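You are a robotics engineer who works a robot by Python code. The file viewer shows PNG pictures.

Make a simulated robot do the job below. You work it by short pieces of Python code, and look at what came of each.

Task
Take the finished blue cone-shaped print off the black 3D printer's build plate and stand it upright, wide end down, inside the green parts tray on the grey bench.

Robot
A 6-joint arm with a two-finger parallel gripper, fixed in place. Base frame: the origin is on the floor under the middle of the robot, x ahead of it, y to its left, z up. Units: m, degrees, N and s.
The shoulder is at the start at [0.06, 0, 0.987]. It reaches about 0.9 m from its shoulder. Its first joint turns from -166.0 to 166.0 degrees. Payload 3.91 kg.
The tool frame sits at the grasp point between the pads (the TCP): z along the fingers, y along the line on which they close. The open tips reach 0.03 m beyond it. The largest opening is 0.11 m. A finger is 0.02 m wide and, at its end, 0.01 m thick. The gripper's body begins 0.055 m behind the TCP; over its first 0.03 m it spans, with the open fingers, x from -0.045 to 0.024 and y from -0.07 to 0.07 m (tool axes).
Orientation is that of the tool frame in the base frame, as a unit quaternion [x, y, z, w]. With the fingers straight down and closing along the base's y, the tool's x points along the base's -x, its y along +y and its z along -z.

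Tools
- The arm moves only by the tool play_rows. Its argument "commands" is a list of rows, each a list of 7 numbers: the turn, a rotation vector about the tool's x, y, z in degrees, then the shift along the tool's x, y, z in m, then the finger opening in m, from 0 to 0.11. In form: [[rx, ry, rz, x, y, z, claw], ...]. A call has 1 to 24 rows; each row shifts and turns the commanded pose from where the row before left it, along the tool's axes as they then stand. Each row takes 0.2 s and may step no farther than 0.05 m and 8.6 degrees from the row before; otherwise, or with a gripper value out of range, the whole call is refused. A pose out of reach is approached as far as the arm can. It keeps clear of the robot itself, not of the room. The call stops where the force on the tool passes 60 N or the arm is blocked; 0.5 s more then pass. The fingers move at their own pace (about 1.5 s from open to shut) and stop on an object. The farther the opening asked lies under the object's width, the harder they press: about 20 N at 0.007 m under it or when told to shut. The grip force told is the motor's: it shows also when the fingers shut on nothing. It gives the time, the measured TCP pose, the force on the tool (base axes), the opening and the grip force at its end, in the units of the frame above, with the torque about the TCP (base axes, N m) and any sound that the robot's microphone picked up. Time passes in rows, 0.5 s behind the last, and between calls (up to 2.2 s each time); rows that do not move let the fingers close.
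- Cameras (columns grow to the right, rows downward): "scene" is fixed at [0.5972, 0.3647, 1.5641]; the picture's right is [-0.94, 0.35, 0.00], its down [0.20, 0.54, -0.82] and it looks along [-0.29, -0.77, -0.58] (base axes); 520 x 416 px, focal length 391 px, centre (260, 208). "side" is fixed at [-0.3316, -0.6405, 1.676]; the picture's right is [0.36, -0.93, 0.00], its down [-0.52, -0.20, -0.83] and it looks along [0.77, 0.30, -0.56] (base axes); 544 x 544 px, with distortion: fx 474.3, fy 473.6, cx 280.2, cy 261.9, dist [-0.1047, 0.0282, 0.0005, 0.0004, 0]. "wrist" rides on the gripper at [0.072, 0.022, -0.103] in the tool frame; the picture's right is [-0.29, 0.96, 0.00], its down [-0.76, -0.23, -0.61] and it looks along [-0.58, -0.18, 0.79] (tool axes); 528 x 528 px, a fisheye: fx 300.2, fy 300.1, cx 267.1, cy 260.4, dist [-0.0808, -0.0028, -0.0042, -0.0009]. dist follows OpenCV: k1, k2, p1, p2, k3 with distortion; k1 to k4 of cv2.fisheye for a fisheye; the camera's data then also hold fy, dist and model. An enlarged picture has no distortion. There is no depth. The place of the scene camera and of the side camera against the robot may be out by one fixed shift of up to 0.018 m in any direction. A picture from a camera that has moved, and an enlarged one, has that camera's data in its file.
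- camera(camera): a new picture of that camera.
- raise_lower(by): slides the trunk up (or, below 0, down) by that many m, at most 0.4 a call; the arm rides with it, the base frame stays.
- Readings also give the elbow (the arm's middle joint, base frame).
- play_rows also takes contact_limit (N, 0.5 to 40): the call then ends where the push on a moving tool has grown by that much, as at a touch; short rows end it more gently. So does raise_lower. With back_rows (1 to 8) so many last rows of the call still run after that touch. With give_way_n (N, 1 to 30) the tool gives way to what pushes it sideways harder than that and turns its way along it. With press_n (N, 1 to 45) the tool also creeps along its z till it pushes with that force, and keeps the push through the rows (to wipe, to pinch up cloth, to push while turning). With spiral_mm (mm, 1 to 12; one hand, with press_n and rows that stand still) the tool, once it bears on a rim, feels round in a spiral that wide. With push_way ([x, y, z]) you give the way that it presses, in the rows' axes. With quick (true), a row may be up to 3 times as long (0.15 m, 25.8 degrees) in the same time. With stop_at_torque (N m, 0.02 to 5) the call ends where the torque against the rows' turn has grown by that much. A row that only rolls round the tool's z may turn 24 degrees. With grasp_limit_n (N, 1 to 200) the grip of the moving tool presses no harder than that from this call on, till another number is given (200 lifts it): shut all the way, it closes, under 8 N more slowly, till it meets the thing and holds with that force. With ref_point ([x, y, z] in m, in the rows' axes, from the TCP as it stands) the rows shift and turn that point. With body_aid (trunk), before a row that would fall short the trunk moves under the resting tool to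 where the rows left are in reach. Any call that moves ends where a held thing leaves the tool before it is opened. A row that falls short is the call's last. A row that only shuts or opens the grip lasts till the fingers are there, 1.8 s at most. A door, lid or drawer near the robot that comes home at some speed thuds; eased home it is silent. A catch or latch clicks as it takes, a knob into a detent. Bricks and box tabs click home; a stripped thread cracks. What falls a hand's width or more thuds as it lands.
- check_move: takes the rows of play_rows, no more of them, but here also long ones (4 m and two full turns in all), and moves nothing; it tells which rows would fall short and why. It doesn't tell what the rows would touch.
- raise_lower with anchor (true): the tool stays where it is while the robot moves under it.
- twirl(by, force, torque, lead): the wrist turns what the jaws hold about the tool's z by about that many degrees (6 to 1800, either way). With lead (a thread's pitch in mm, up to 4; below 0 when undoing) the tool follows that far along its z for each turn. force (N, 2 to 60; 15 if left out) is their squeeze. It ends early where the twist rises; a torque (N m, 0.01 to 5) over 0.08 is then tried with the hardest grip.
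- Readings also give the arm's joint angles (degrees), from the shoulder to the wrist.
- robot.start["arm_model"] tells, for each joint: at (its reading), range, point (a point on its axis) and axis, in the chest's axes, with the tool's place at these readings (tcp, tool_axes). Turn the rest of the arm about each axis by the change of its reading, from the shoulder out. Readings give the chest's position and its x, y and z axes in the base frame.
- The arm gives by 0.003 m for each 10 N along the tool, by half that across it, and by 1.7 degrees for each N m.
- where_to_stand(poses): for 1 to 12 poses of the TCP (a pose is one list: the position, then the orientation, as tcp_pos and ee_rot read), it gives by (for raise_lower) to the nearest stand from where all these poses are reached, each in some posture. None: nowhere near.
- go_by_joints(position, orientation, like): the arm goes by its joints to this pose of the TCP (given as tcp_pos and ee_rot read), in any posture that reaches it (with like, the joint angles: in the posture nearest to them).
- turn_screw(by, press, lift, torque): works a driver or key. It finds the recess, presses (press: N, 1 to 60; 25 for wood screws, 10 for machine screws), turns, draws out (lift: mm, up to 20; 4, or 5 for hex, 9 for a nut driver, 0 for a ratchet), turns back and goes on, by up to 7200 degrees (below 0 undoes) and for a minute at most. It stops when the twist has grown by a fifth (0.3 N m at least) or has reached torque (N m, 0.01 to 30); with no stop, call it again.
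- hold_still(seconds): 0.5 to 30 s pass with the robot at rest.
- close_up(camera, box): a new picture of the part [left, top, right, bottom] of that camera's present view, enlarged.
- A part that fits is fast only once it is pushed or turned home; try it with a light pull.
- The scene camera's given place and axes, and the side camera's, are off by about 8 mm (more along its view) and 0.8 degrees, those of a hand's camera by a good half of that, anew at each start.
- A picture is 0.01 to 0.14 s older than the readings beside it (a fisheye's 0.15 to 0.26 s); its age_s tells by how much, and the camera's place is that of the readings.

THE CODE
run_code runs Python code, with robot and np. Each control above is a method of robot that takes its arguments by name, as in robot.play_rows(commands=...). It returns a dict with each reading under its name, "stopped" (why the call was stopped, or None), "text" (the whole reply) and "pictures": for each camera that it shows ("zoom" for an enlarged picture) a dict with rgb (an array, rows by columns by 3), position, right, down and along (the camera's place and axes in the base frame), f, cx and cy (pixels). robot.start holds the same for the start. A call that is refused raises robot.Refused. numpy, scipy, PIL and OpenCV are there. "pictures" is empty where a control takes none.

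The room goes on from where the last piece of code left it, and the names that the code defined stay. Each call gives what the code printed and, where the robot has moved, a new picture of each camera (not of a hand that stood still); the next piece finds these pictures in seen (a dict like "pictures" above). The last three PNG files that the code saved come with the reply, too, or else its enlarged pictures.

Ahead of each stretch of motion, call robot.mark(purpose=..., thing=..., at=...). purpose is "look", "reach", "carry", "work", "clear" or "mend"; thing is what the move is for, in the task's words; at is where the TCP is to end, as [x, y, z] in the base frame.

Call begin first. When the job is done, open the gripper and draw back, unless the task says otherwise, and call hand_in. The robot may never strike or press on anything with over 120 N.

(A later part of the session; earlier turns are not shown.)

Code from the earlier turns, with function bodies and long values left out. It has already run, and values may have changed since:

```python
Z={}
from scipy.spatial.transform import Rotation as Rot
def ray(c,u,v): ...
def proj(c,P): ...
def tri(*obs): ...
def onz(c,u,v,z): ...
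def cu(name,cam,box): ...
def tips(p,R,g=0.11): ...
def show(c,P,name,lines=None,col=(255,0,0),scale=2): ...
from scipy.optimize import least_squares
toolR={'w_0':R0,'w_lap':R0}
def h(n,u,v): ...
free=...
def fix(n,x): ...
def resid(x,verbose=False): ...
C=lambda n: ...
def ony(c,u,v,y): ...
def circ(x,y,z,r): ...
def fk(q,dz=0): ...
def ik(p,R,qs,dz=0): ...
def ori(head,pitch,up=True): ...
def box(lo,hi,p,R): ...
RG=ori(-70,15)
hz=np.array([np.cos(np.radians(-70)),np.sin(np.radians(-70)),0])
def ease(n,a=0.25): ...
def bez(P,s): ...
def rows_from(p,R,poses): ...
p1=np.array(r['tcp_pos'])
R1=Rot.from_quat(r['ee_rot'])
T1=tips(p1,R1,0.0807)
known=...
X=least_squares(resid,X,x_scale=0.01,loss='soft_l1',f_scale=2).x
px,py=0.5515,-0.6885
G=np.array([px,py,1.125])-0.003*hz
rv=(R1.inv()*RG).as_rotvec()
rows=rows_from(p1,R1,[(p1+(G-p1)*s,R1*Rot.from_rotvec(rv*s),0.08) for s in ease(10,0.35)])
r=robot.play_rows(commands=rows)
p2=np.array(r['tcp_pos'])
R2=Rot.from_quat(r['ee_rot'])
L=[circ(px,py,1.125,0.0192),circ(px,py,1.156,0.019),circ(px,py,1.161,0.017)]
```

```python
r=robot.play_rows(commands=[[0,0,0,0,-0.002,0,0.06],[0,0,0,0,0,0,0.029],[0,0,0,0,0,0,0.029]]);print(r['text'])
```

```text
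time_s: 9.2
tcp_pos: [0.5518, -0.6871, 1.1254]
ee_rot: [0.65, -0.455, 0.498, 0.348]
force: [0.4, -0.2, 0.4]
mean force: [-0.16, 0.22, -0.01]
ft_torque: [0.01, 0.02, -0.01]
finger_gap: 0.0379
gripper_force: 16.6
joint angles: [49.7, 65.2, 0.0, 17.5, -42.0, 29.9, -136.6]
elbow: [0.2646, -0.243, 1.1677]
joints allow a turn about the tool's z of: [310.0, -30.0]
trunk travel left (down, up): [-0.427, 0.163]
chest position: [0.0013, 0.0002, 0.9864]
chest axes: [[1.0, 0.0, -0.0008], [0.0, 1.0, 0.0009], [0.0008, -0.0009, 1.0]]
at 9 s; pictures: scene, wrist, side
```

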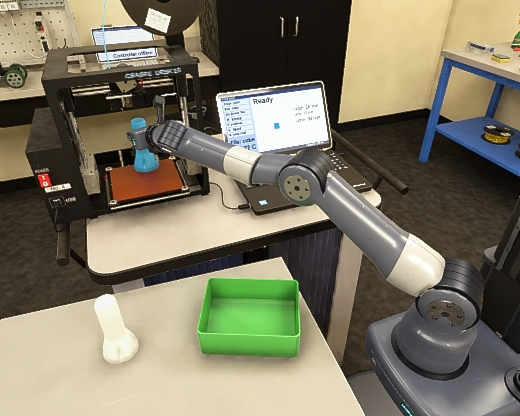

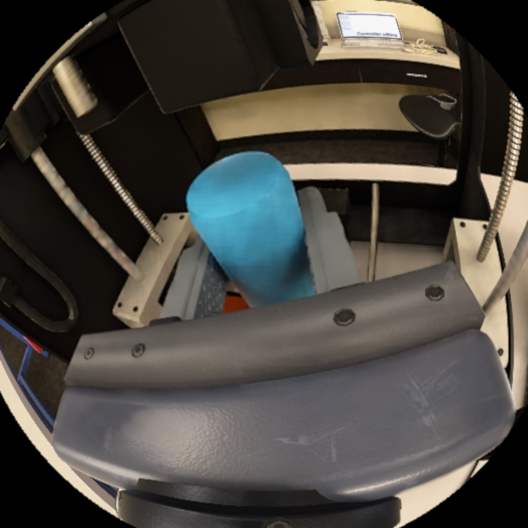

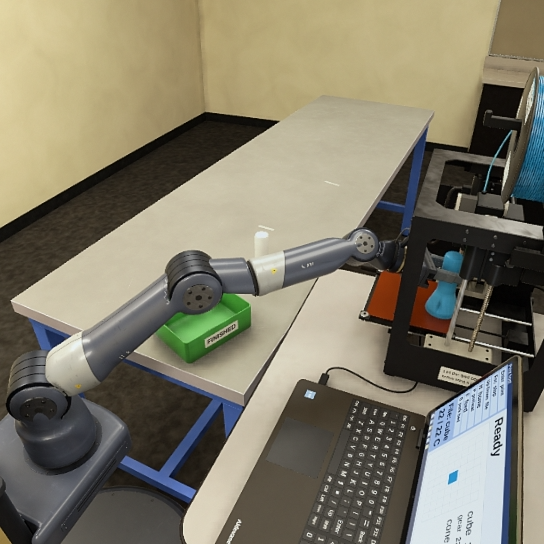

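```python
p3=np.array(r['tcp_pos']);R3=Rot.from_quat(r['ee_rot']);Wg=seen['wrist']
robot.mark(purpose='carry',thing='blue cone-shaped print',at=[0.426,-0.149,0.987])
rows=rows_from(p3,RG,[(p3+np.array([0,0,0.014])*s,RG,0.029) for s in ease(4,0.35)])
r=robot.play_rows(commands=rows,contact_limit=15);print(r['text'])
cu('d_4','side',[400,235,490,325]);cu('s_4','scene',[100,100,200,200]);
```

```text
time_s: 10.5
tcp_pos: [0.5535, -0.6871, 1.1399]
ee_rot: [0.651, -0.455, 0.499, 0.348]
force: [0.1, -0.1, -0.6]
ft_torque: [-0.02, 0.01, 0.03]
finger_gap: 0.0379
gripper_force: 17.1
joint angles: [49.7, 65.7, 0.0, 14.0, -38.8, 32.3, -140.3]
elbow: [0.2668, -0.2444, 1.165]
joints allow a turn about the tool's z of: [310.0, -30.0]
trunk travel left (down, up): [-0.427, 0.163]
chest position: [0.0013, 0.0002, 0.9864]
chest axes: [[1.0, 0.0, -0.0009], [0.0, 1.0, 0.001], [0.0009, -0.001, 1.0]]
at 10 s; pictures: scene, wrist, side, 036_zoom.png, 037_zoom.png
```

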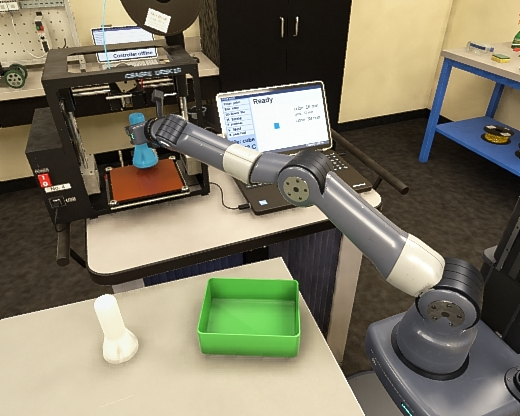

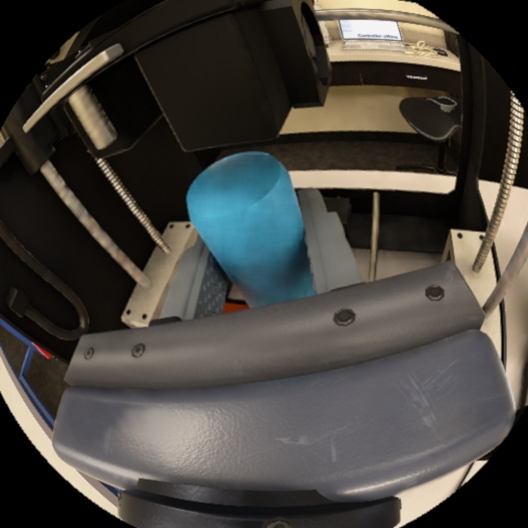

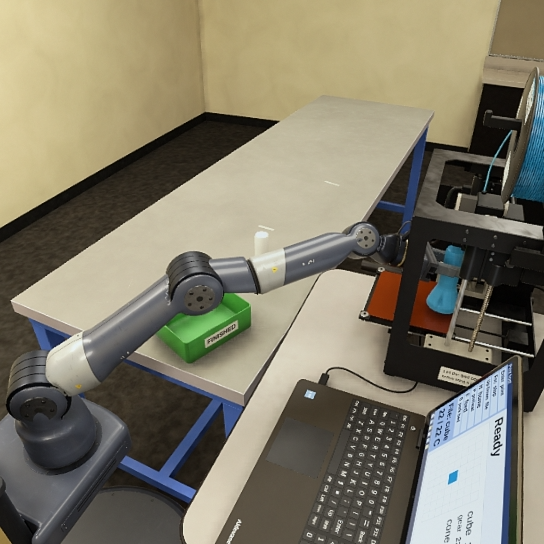

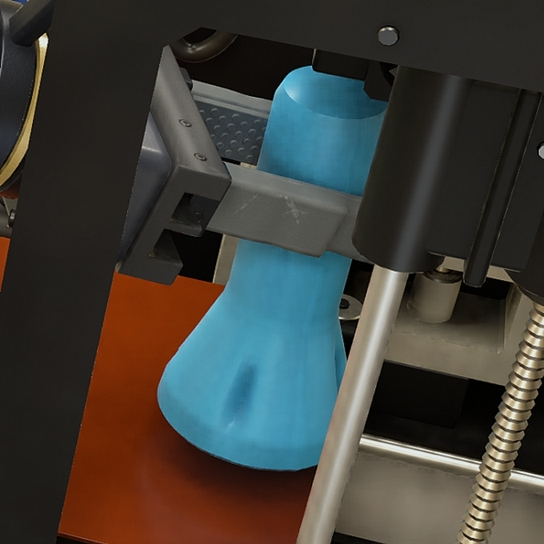

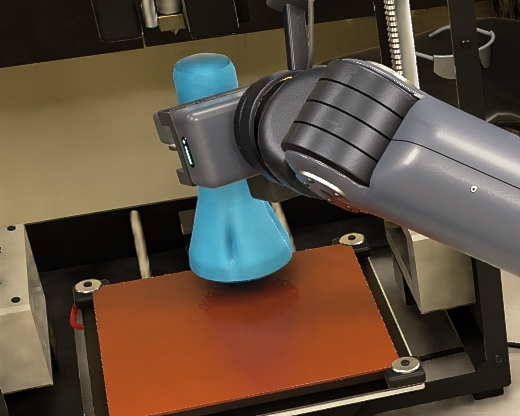

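```python
p4=np.array(r['tcp_pos'])
rim=np.array([onz(C('s_tray'),*uv,0.948) for uv in [(95,53),(52,270),(458,285),(452,63)]]);TC=rim.mean(0);print(rim,TC)
print('floor',tri((C('s_tray'),75,300),(C('d_tray'),322,186)), 'white base',tri((C('s_0'),120,350),(C('d_lap'),117/2,97/2)))
END=np.array([TC[0],TC[1],1.025])
A=np.array([TC[0],TC[1],p4[2]])
ctrl=[p4,p4+(A-p4)*0.5,p4+(A-p4)*0.95,A,A-[0,0,0.03],END]
dense=np.array([bez(ctrl,s) for s in np.linspace(0,1,400)]);al=np.r_[0,np.cumsum(np.linalg.norm(np.diff(dense,axis=0),axis=1))]
n=24;t=(np.arange(n)+0.5)/n;v=np.sin(np.minimum(1,np.minimum(t/0.35,(1-t)/0.5))*np.pi/2);ss=np.cumsum(v)/v.sum()*al[-1]
pts=np.array([[np.interp(s,al,dense[:,k]) for k in range(3)] for s in ss])
rows=rows_from(p4,RG,[(p,RG,0.029) for p in pts])
q=np.array(r['joint angles'])
for p,w in zip(pts,rows):
    q,e=ik(p,RG,q);print(p,'bottom',round(p[2]-0.107,3),'dist',round(np.linalg.norm(p[:2]-TC[:2]),3),q.round(),round(np.linalg.norm(w[3:6]),3))
print(robot.check_move(commands=rows)['text'])
```

```text
[[ 0.4884 -0.2551  0.948 ]
 [ 0.545  -0.123   0.948 ]
 [ 0.3673 -0.0442  0.948 ]
 [ 0.3075 -0.1757  0.948 ]] [ 0.4271 -0.1495  0.948 ]
floor (array([ 0.5301, -0.1362,  0.8957]), [0.0057, 0.0057]) white base (array([ 0.6984, -0.1945,  0.877 ]), [0.0, 0.0])
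[ 0.5527 -0.6836  1.1399] bottom 1.033 dist 0.549 [  50.   65.    0.   15.  -39.   32. -140.] 0.004
[ 0.5503 -0.6734  1.1399] bottom 1.033 dist 0.538 [  49.   62.    0.   21.  -43.   30. -135.] 0.011
[ 0.5463 -0.6567  1.1399] bottom 1.033 dist 0.521 [  49.   58.    0.   29.  -49.   28. -129.] 0.017
[ 0.541  -0.6341  1.1399] bottom 1.033 dist 0.498 [  47.   53.    0.   37.  -56.   26. -120.] 0.023
[ 0.5345 -0.6064  1.1399] bottom 1.033 dist 0.469 [  46.   48.    0.   46.  -65.   26. -111.] 0.028
[ 0.5271 -0.5747  1.1399] bottom 1.033 dist 0.437 [  44.   44.    0.   55.  -73.   26. -102.] 0.033
[ 0.5189 -0.5399  1.1399] bottom 1.033 dist 0.401 [ 42.  39.   0.  63. -80.  27. -94.] 0.036
[ 0.5103 -0.5033  1.1398] bottom 1.033 dist 0.364 [ 40.  34.   0.  70. -85.  29. -87.] 0.038
[ 0.5016 -0.4663  1.1398] bottom 1.033 dist 0.325 [ 37.  30.   0.  77. -88.  32. -82.] 0.038
[ 0.4928 -0.4292  1.1396] bottom 1.033 dist 0.287 [ 34.  25.   0.  83. -90.  35. -79.] 0.038
[ 0.4841 -0.3921  1.1394] bottom 1.032 dist 0.249 [ 30.  22.   0.  89. -91.  38. -76.] 0.038
[ 0.4754 -0.355   1.1389] bottom 1.032 dist 0.211 [ 26.  18.   0.  93. -91.  42. -75.] 0.038
[ 0.4667 -0.318   1.1382] bottom 1.031 dist 0.173 [ 22.  15.   0.  98. -90.  46. -73.] 0.038
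[ 0.4581 -0.2817  1.137 ] bottom 1.03 dist 0.136 [ 16.  12.   0. 101. -89.  51. -72.] 0.037
[ 0.4499 -0.2466  1.1349] bottom 1.028 dist 0.1 [ 11.  10.   0. 104. -87.  56. -71.] 0.036
[ 0.4421 -0.2135  1.1311] bottom 1.024 dist 0.066 [  5.   8.   0. 107. -86.  61. -70.] 0.034
[ 0.4351 -0.1836  1.1239] bottom 1.017 dist 0.035 [ -0.   7.   0. 109. -84.  66. -68.] 0.032
[ 0.4297 -0.1607  1.1082] bottom 1.001 dist 0.012 [ -5.   8.   0. 111. -84.  69. -64.] 0.028
[ 0.4276 -0.1518  1.0851] bottom 0.978 dist 0.002 [ -6.  11.   0. 113. -85.  70. -59.] 0.025
[ 0.4272 -0.1499  1.064 ] bottom 0.957 dist 0.0 [ -7.  13.   0. 115. -86.  70. -54.] 0.021
[ 0.4271 -0.1495  1.0472] bottom 0.94 dist 0.0 [ -7.  16.   0. 116. -87.  70. -51.] 0.017
[ 0.4271 -0.1495  1.0349] bottom 0.928 dist 0.0 [ -7.  17.   0. 117. -88.  70. -48.] 0.012
[ 0.4271 -0.1495  1.0275] bottom 0.92 dist 0.0 [ -7.  18.   0. 117. -89.  70. -46.] 0.007
[ 0.4271 -0.1495  1.025 ] bottom 0.918 dist 0.0 [ -7.  19.   0. 117. -89.  70. -46.] 0.002
every row is in reach
at 10 s; pictures: scene, wrist, side
```

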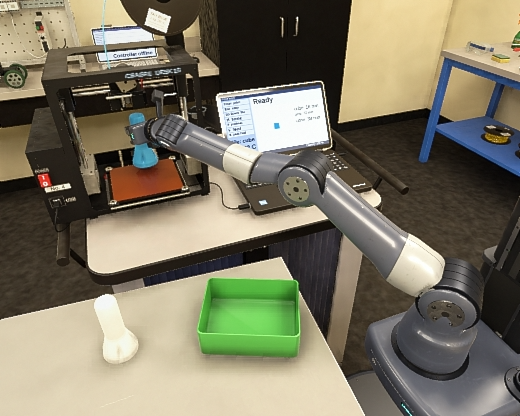

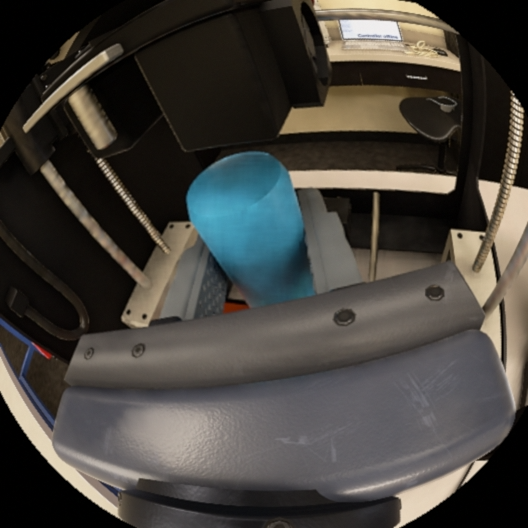

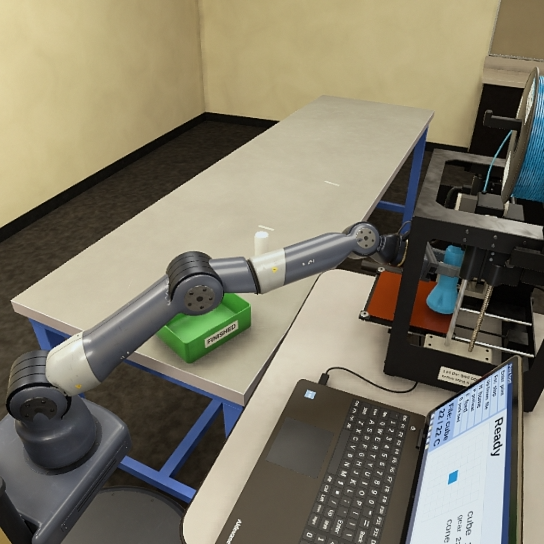

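```python
END=np.array([TC[0],TC[1],1.008])
ctrl=[p4,p4+(A-p4)*0.5,p4+(A-p4)*0.95,A,A-[0,0,0.03],END]
dense=np.array([bez(ctrl,s) for s in np.linspace(0,1,400)]);al=np.r_[0,np.cumsum(np.linalg.norm(np.diff(dense,axis=0),axis=1))]
ss=np.cumsum(v)/v.sum()*al[-1]
pts=np.array([[np.interp(s,al,dense[:,k]) for k in range(3)] for s in ss])
rows=rows_from(p4,RG,[(p,RG,0.029) for p in pts])
robot.mark(purpose='carry',thing='blue cone-shaped print',at=[float(TC[0]),float(TC[1]),0.987])
r=robot.play_rows(commands=rows);print(r['text'])
cu('d_5','side',[135,240,265,370]);cu('s_5','scene',[175,240,335,368]);
```

```text
time_s: 16.3
tcp_pos: [0.4244, -0.148, 1.0058]
ee_rot: [0.65, -0.455, 0.499, 0.348]
force: [-0.8, 1.0, -0.6]
ft_torque: [-0.05, 0.0, 0.0]
finger_gap: 0.0379
gripper_force: 16.5
joint angles: [-7.2, 21.7, 0.0, 118.5, -89.9, 70.4, -41.5]
elbow: [0.1665, 0.0153, 1.3384]
joints allow a turn about the tool's z of: [210.0, -130.0]
trunk travel left (down, up): [-0.427, 0.163]
chest position: [0.001, 0.0015, 0.9877]
chest axes: [[1.0, 0.0, -0.0004], [0.0, 1.0, -0.0004], [0.0004, 0.0004, 1.0]]
at 16 s; pictures: scene, wrist, side, 042_zoom.png, 043_zoom.png
```

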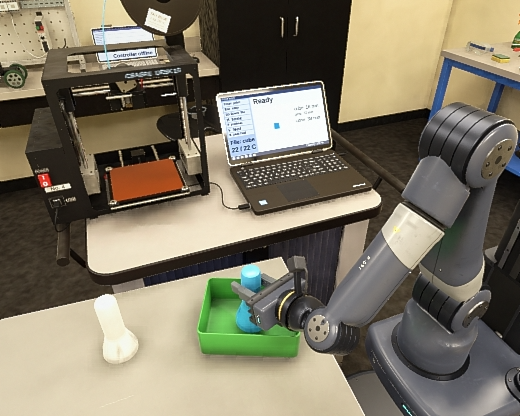

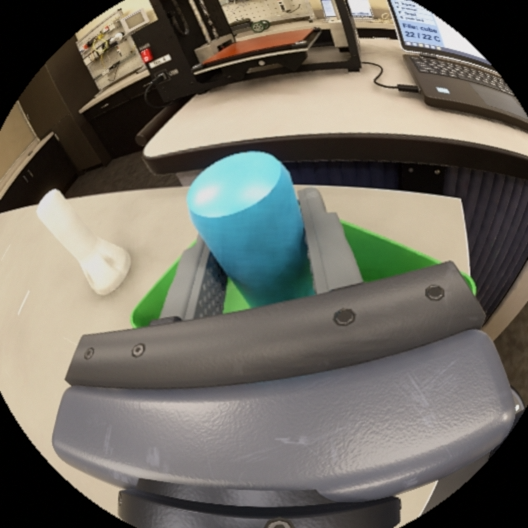

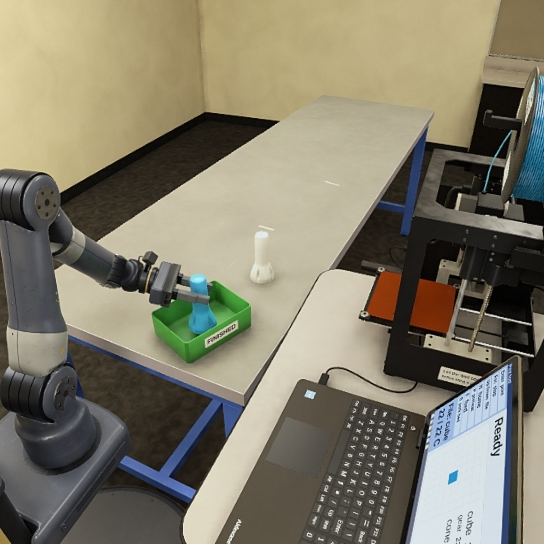

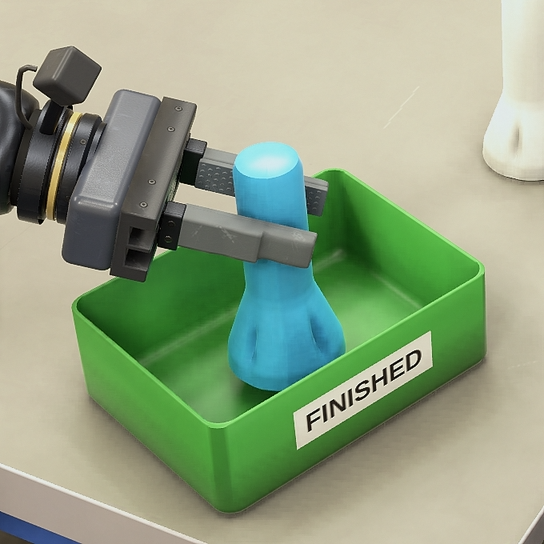

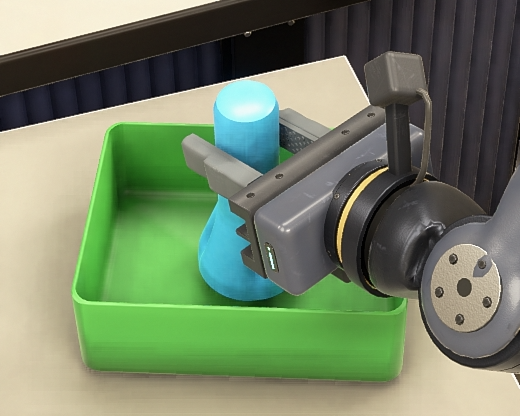

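```python
p5=np.array(r['tcp_pos'])
dz=np.cumsum([0.004,0.004,0.003]+[0.002]*2+[0.0015]*9)
rows=rows_from(p5,RG,[(p5-[0,0,d],RG,0.029) for d in dz])
r=robot.play_rows(commands=rows,contact_limit=3);print(r['text'])
cu('d_6','side',[135,240,265,370]);cu('s_6','scene',[175,240,335,368]);
```

```text
time_s: 18.5
tcp_pos: [0.4234, -0.148, 0.99]
ee_rot: [0.649, -0.455, 0.499, 0.35]
force: [-0.4, -0.8, 2.0]
ft_torque: [0.02, 0.01, -0.04]
finger_gap: 0.0379
gripper_force: 17.1
joint angles: [-7.0, 24.3, 0.0, 119.3, -91.3, 70.3, -37.8]
elbow: [0.1802, 0.0123, 1.328]
joints allow a turn about the tool's z of: [210.0, -130.0]
trunk travel left (down, up): [-0.427, 0.163]
chest position: [0.0009, 0.0015, 0.9877]
chest axes: [[1.0, 0.0, -0.0003], [0.0, 1.0, -0.0004], [0.0003, 0.0004, 1.0]]
stopped in row 8: the force on the tool changed by as much as was asked; the commanded pose now lies on the row's line, as far along as the tool got
at 18 s; pictures: scene, wrist, side, 046_zoom.png, 047_zoom.png
```

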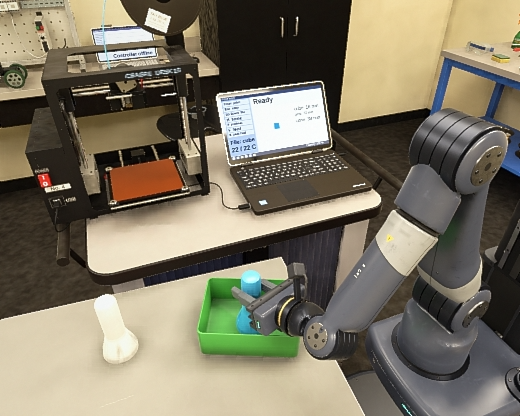

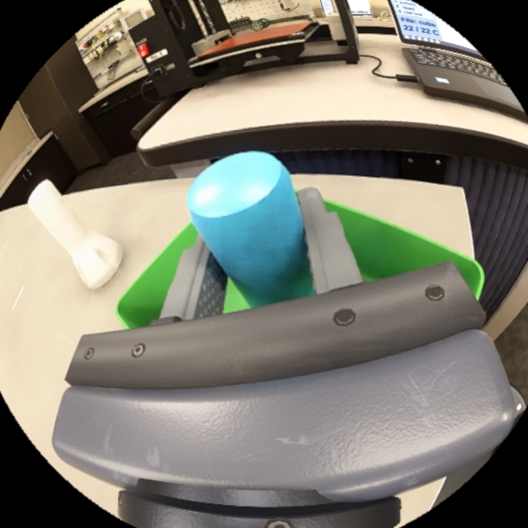

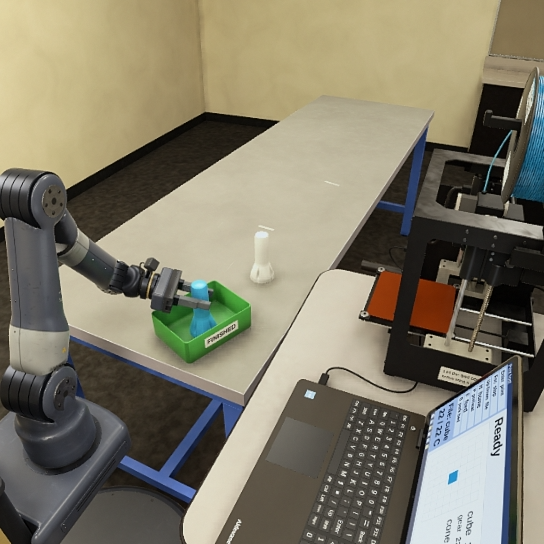

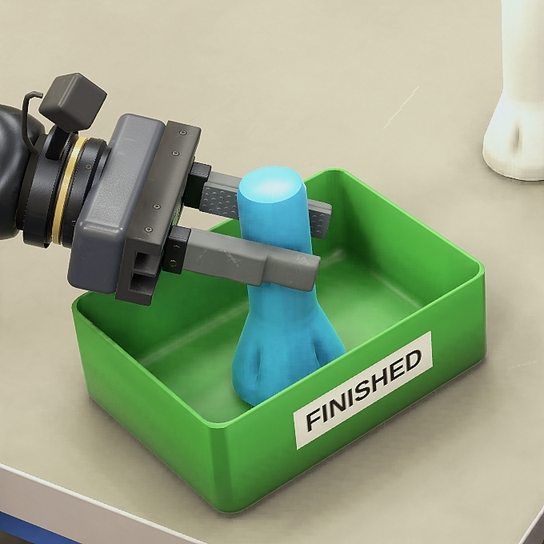

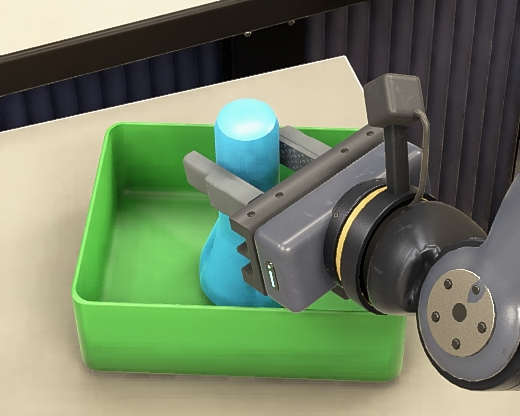

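```python
p6=np.array(r['tcp_pos']);OUT=p6-0.08*hz+[0,0,0.12]
rows=[[0,0,0,0,0,0,0.08]]+rows_from(p6,RG,[(p6+(OUT-p6)*s,RG,min(0.11,0.09+0.04*s)) for s in ease(8,0.4)])
ck=robot.check_move(commands=rows)['text'];print(ck)
if ck.startswith('every row'):
    robot.mark(purpose='clear',thing='blue cone-shaped print',at=[float(v) for v in OUT])
    r=robot.play_rows(commands=rows);print(r['text'])
    cu('d_7','side',[135,240,265,370]);cu('s_7','scene',[175,240,335,368]);cu('s_7p','scene',[20,20,340,240])
```

```text
every row is in reach
time_s: 21.5
tcp_pos: [0.3958, -0.0718, 1.1081]
ee_rot: [0.65, -0.453, 0.499, 0.351]
force: [-0.5, 0.4, 0.1]
ft_torque: [0.02, 0.0, 0.02]
finger_gap: 0.1102
gripper_force: 0.0
joint angles: [-23.1, 6.7, 0.0, 112.7, -75.6, 85.4, -61.0]
elbow: [0.0722, 0.0063, 1.3515]
joints allow a turn about the tool's z of: [230.0, -110.0]
trunk travel left (down, up): [-0.427, 0.163]
chest position: [0.0007, 0.0016, 0.9877]
chest axes: [[1.0, 0.0, -0.0001], [0.0, 1.0, -0.0005], [0.0001, 0.0005, 1.0]]
at 22 s; pictures: scene, wrist, side, 051_zoom.png, 052_zoom.png, 053_zoom.png
```

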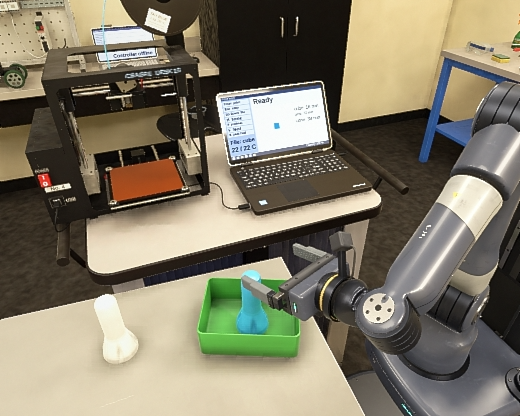

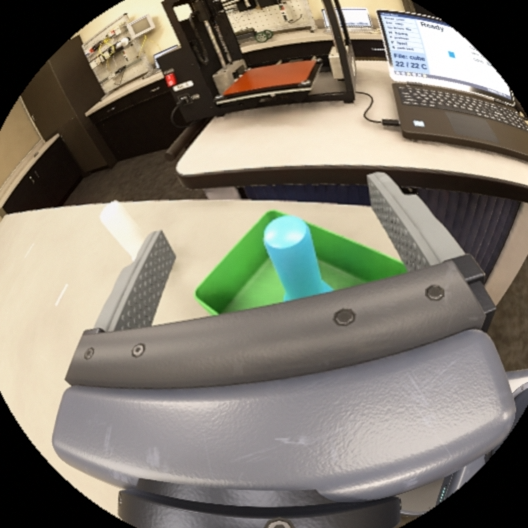

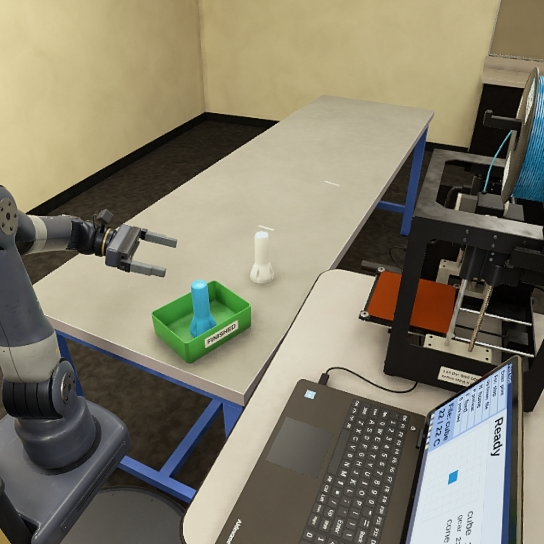

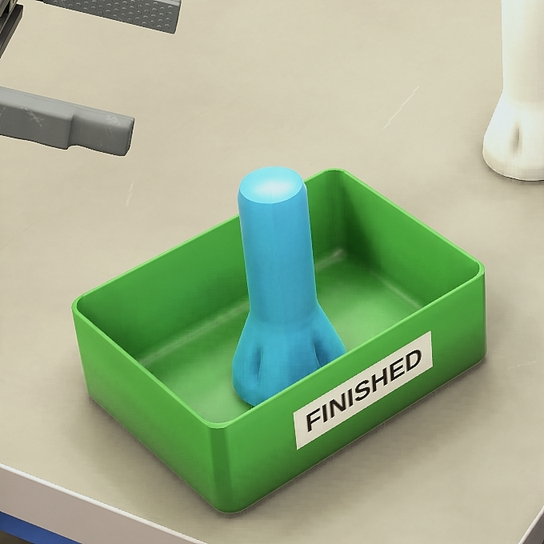

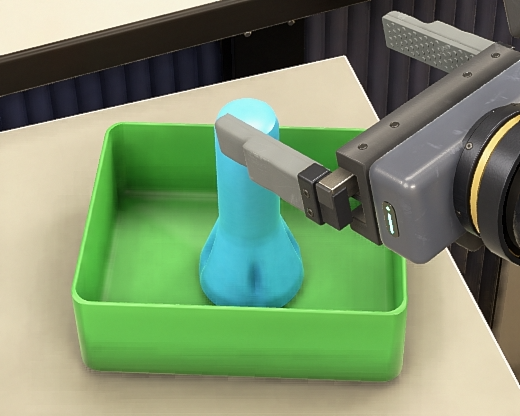

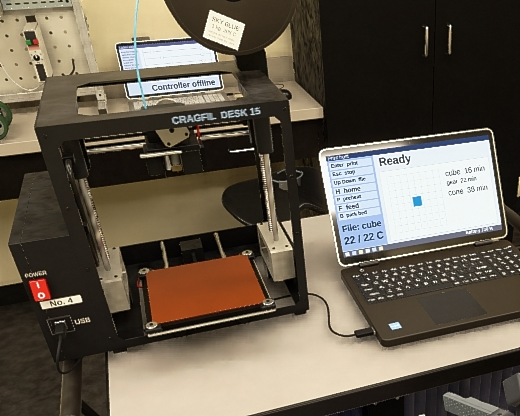

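Request:
hand_in()

```text
Handed in.
```

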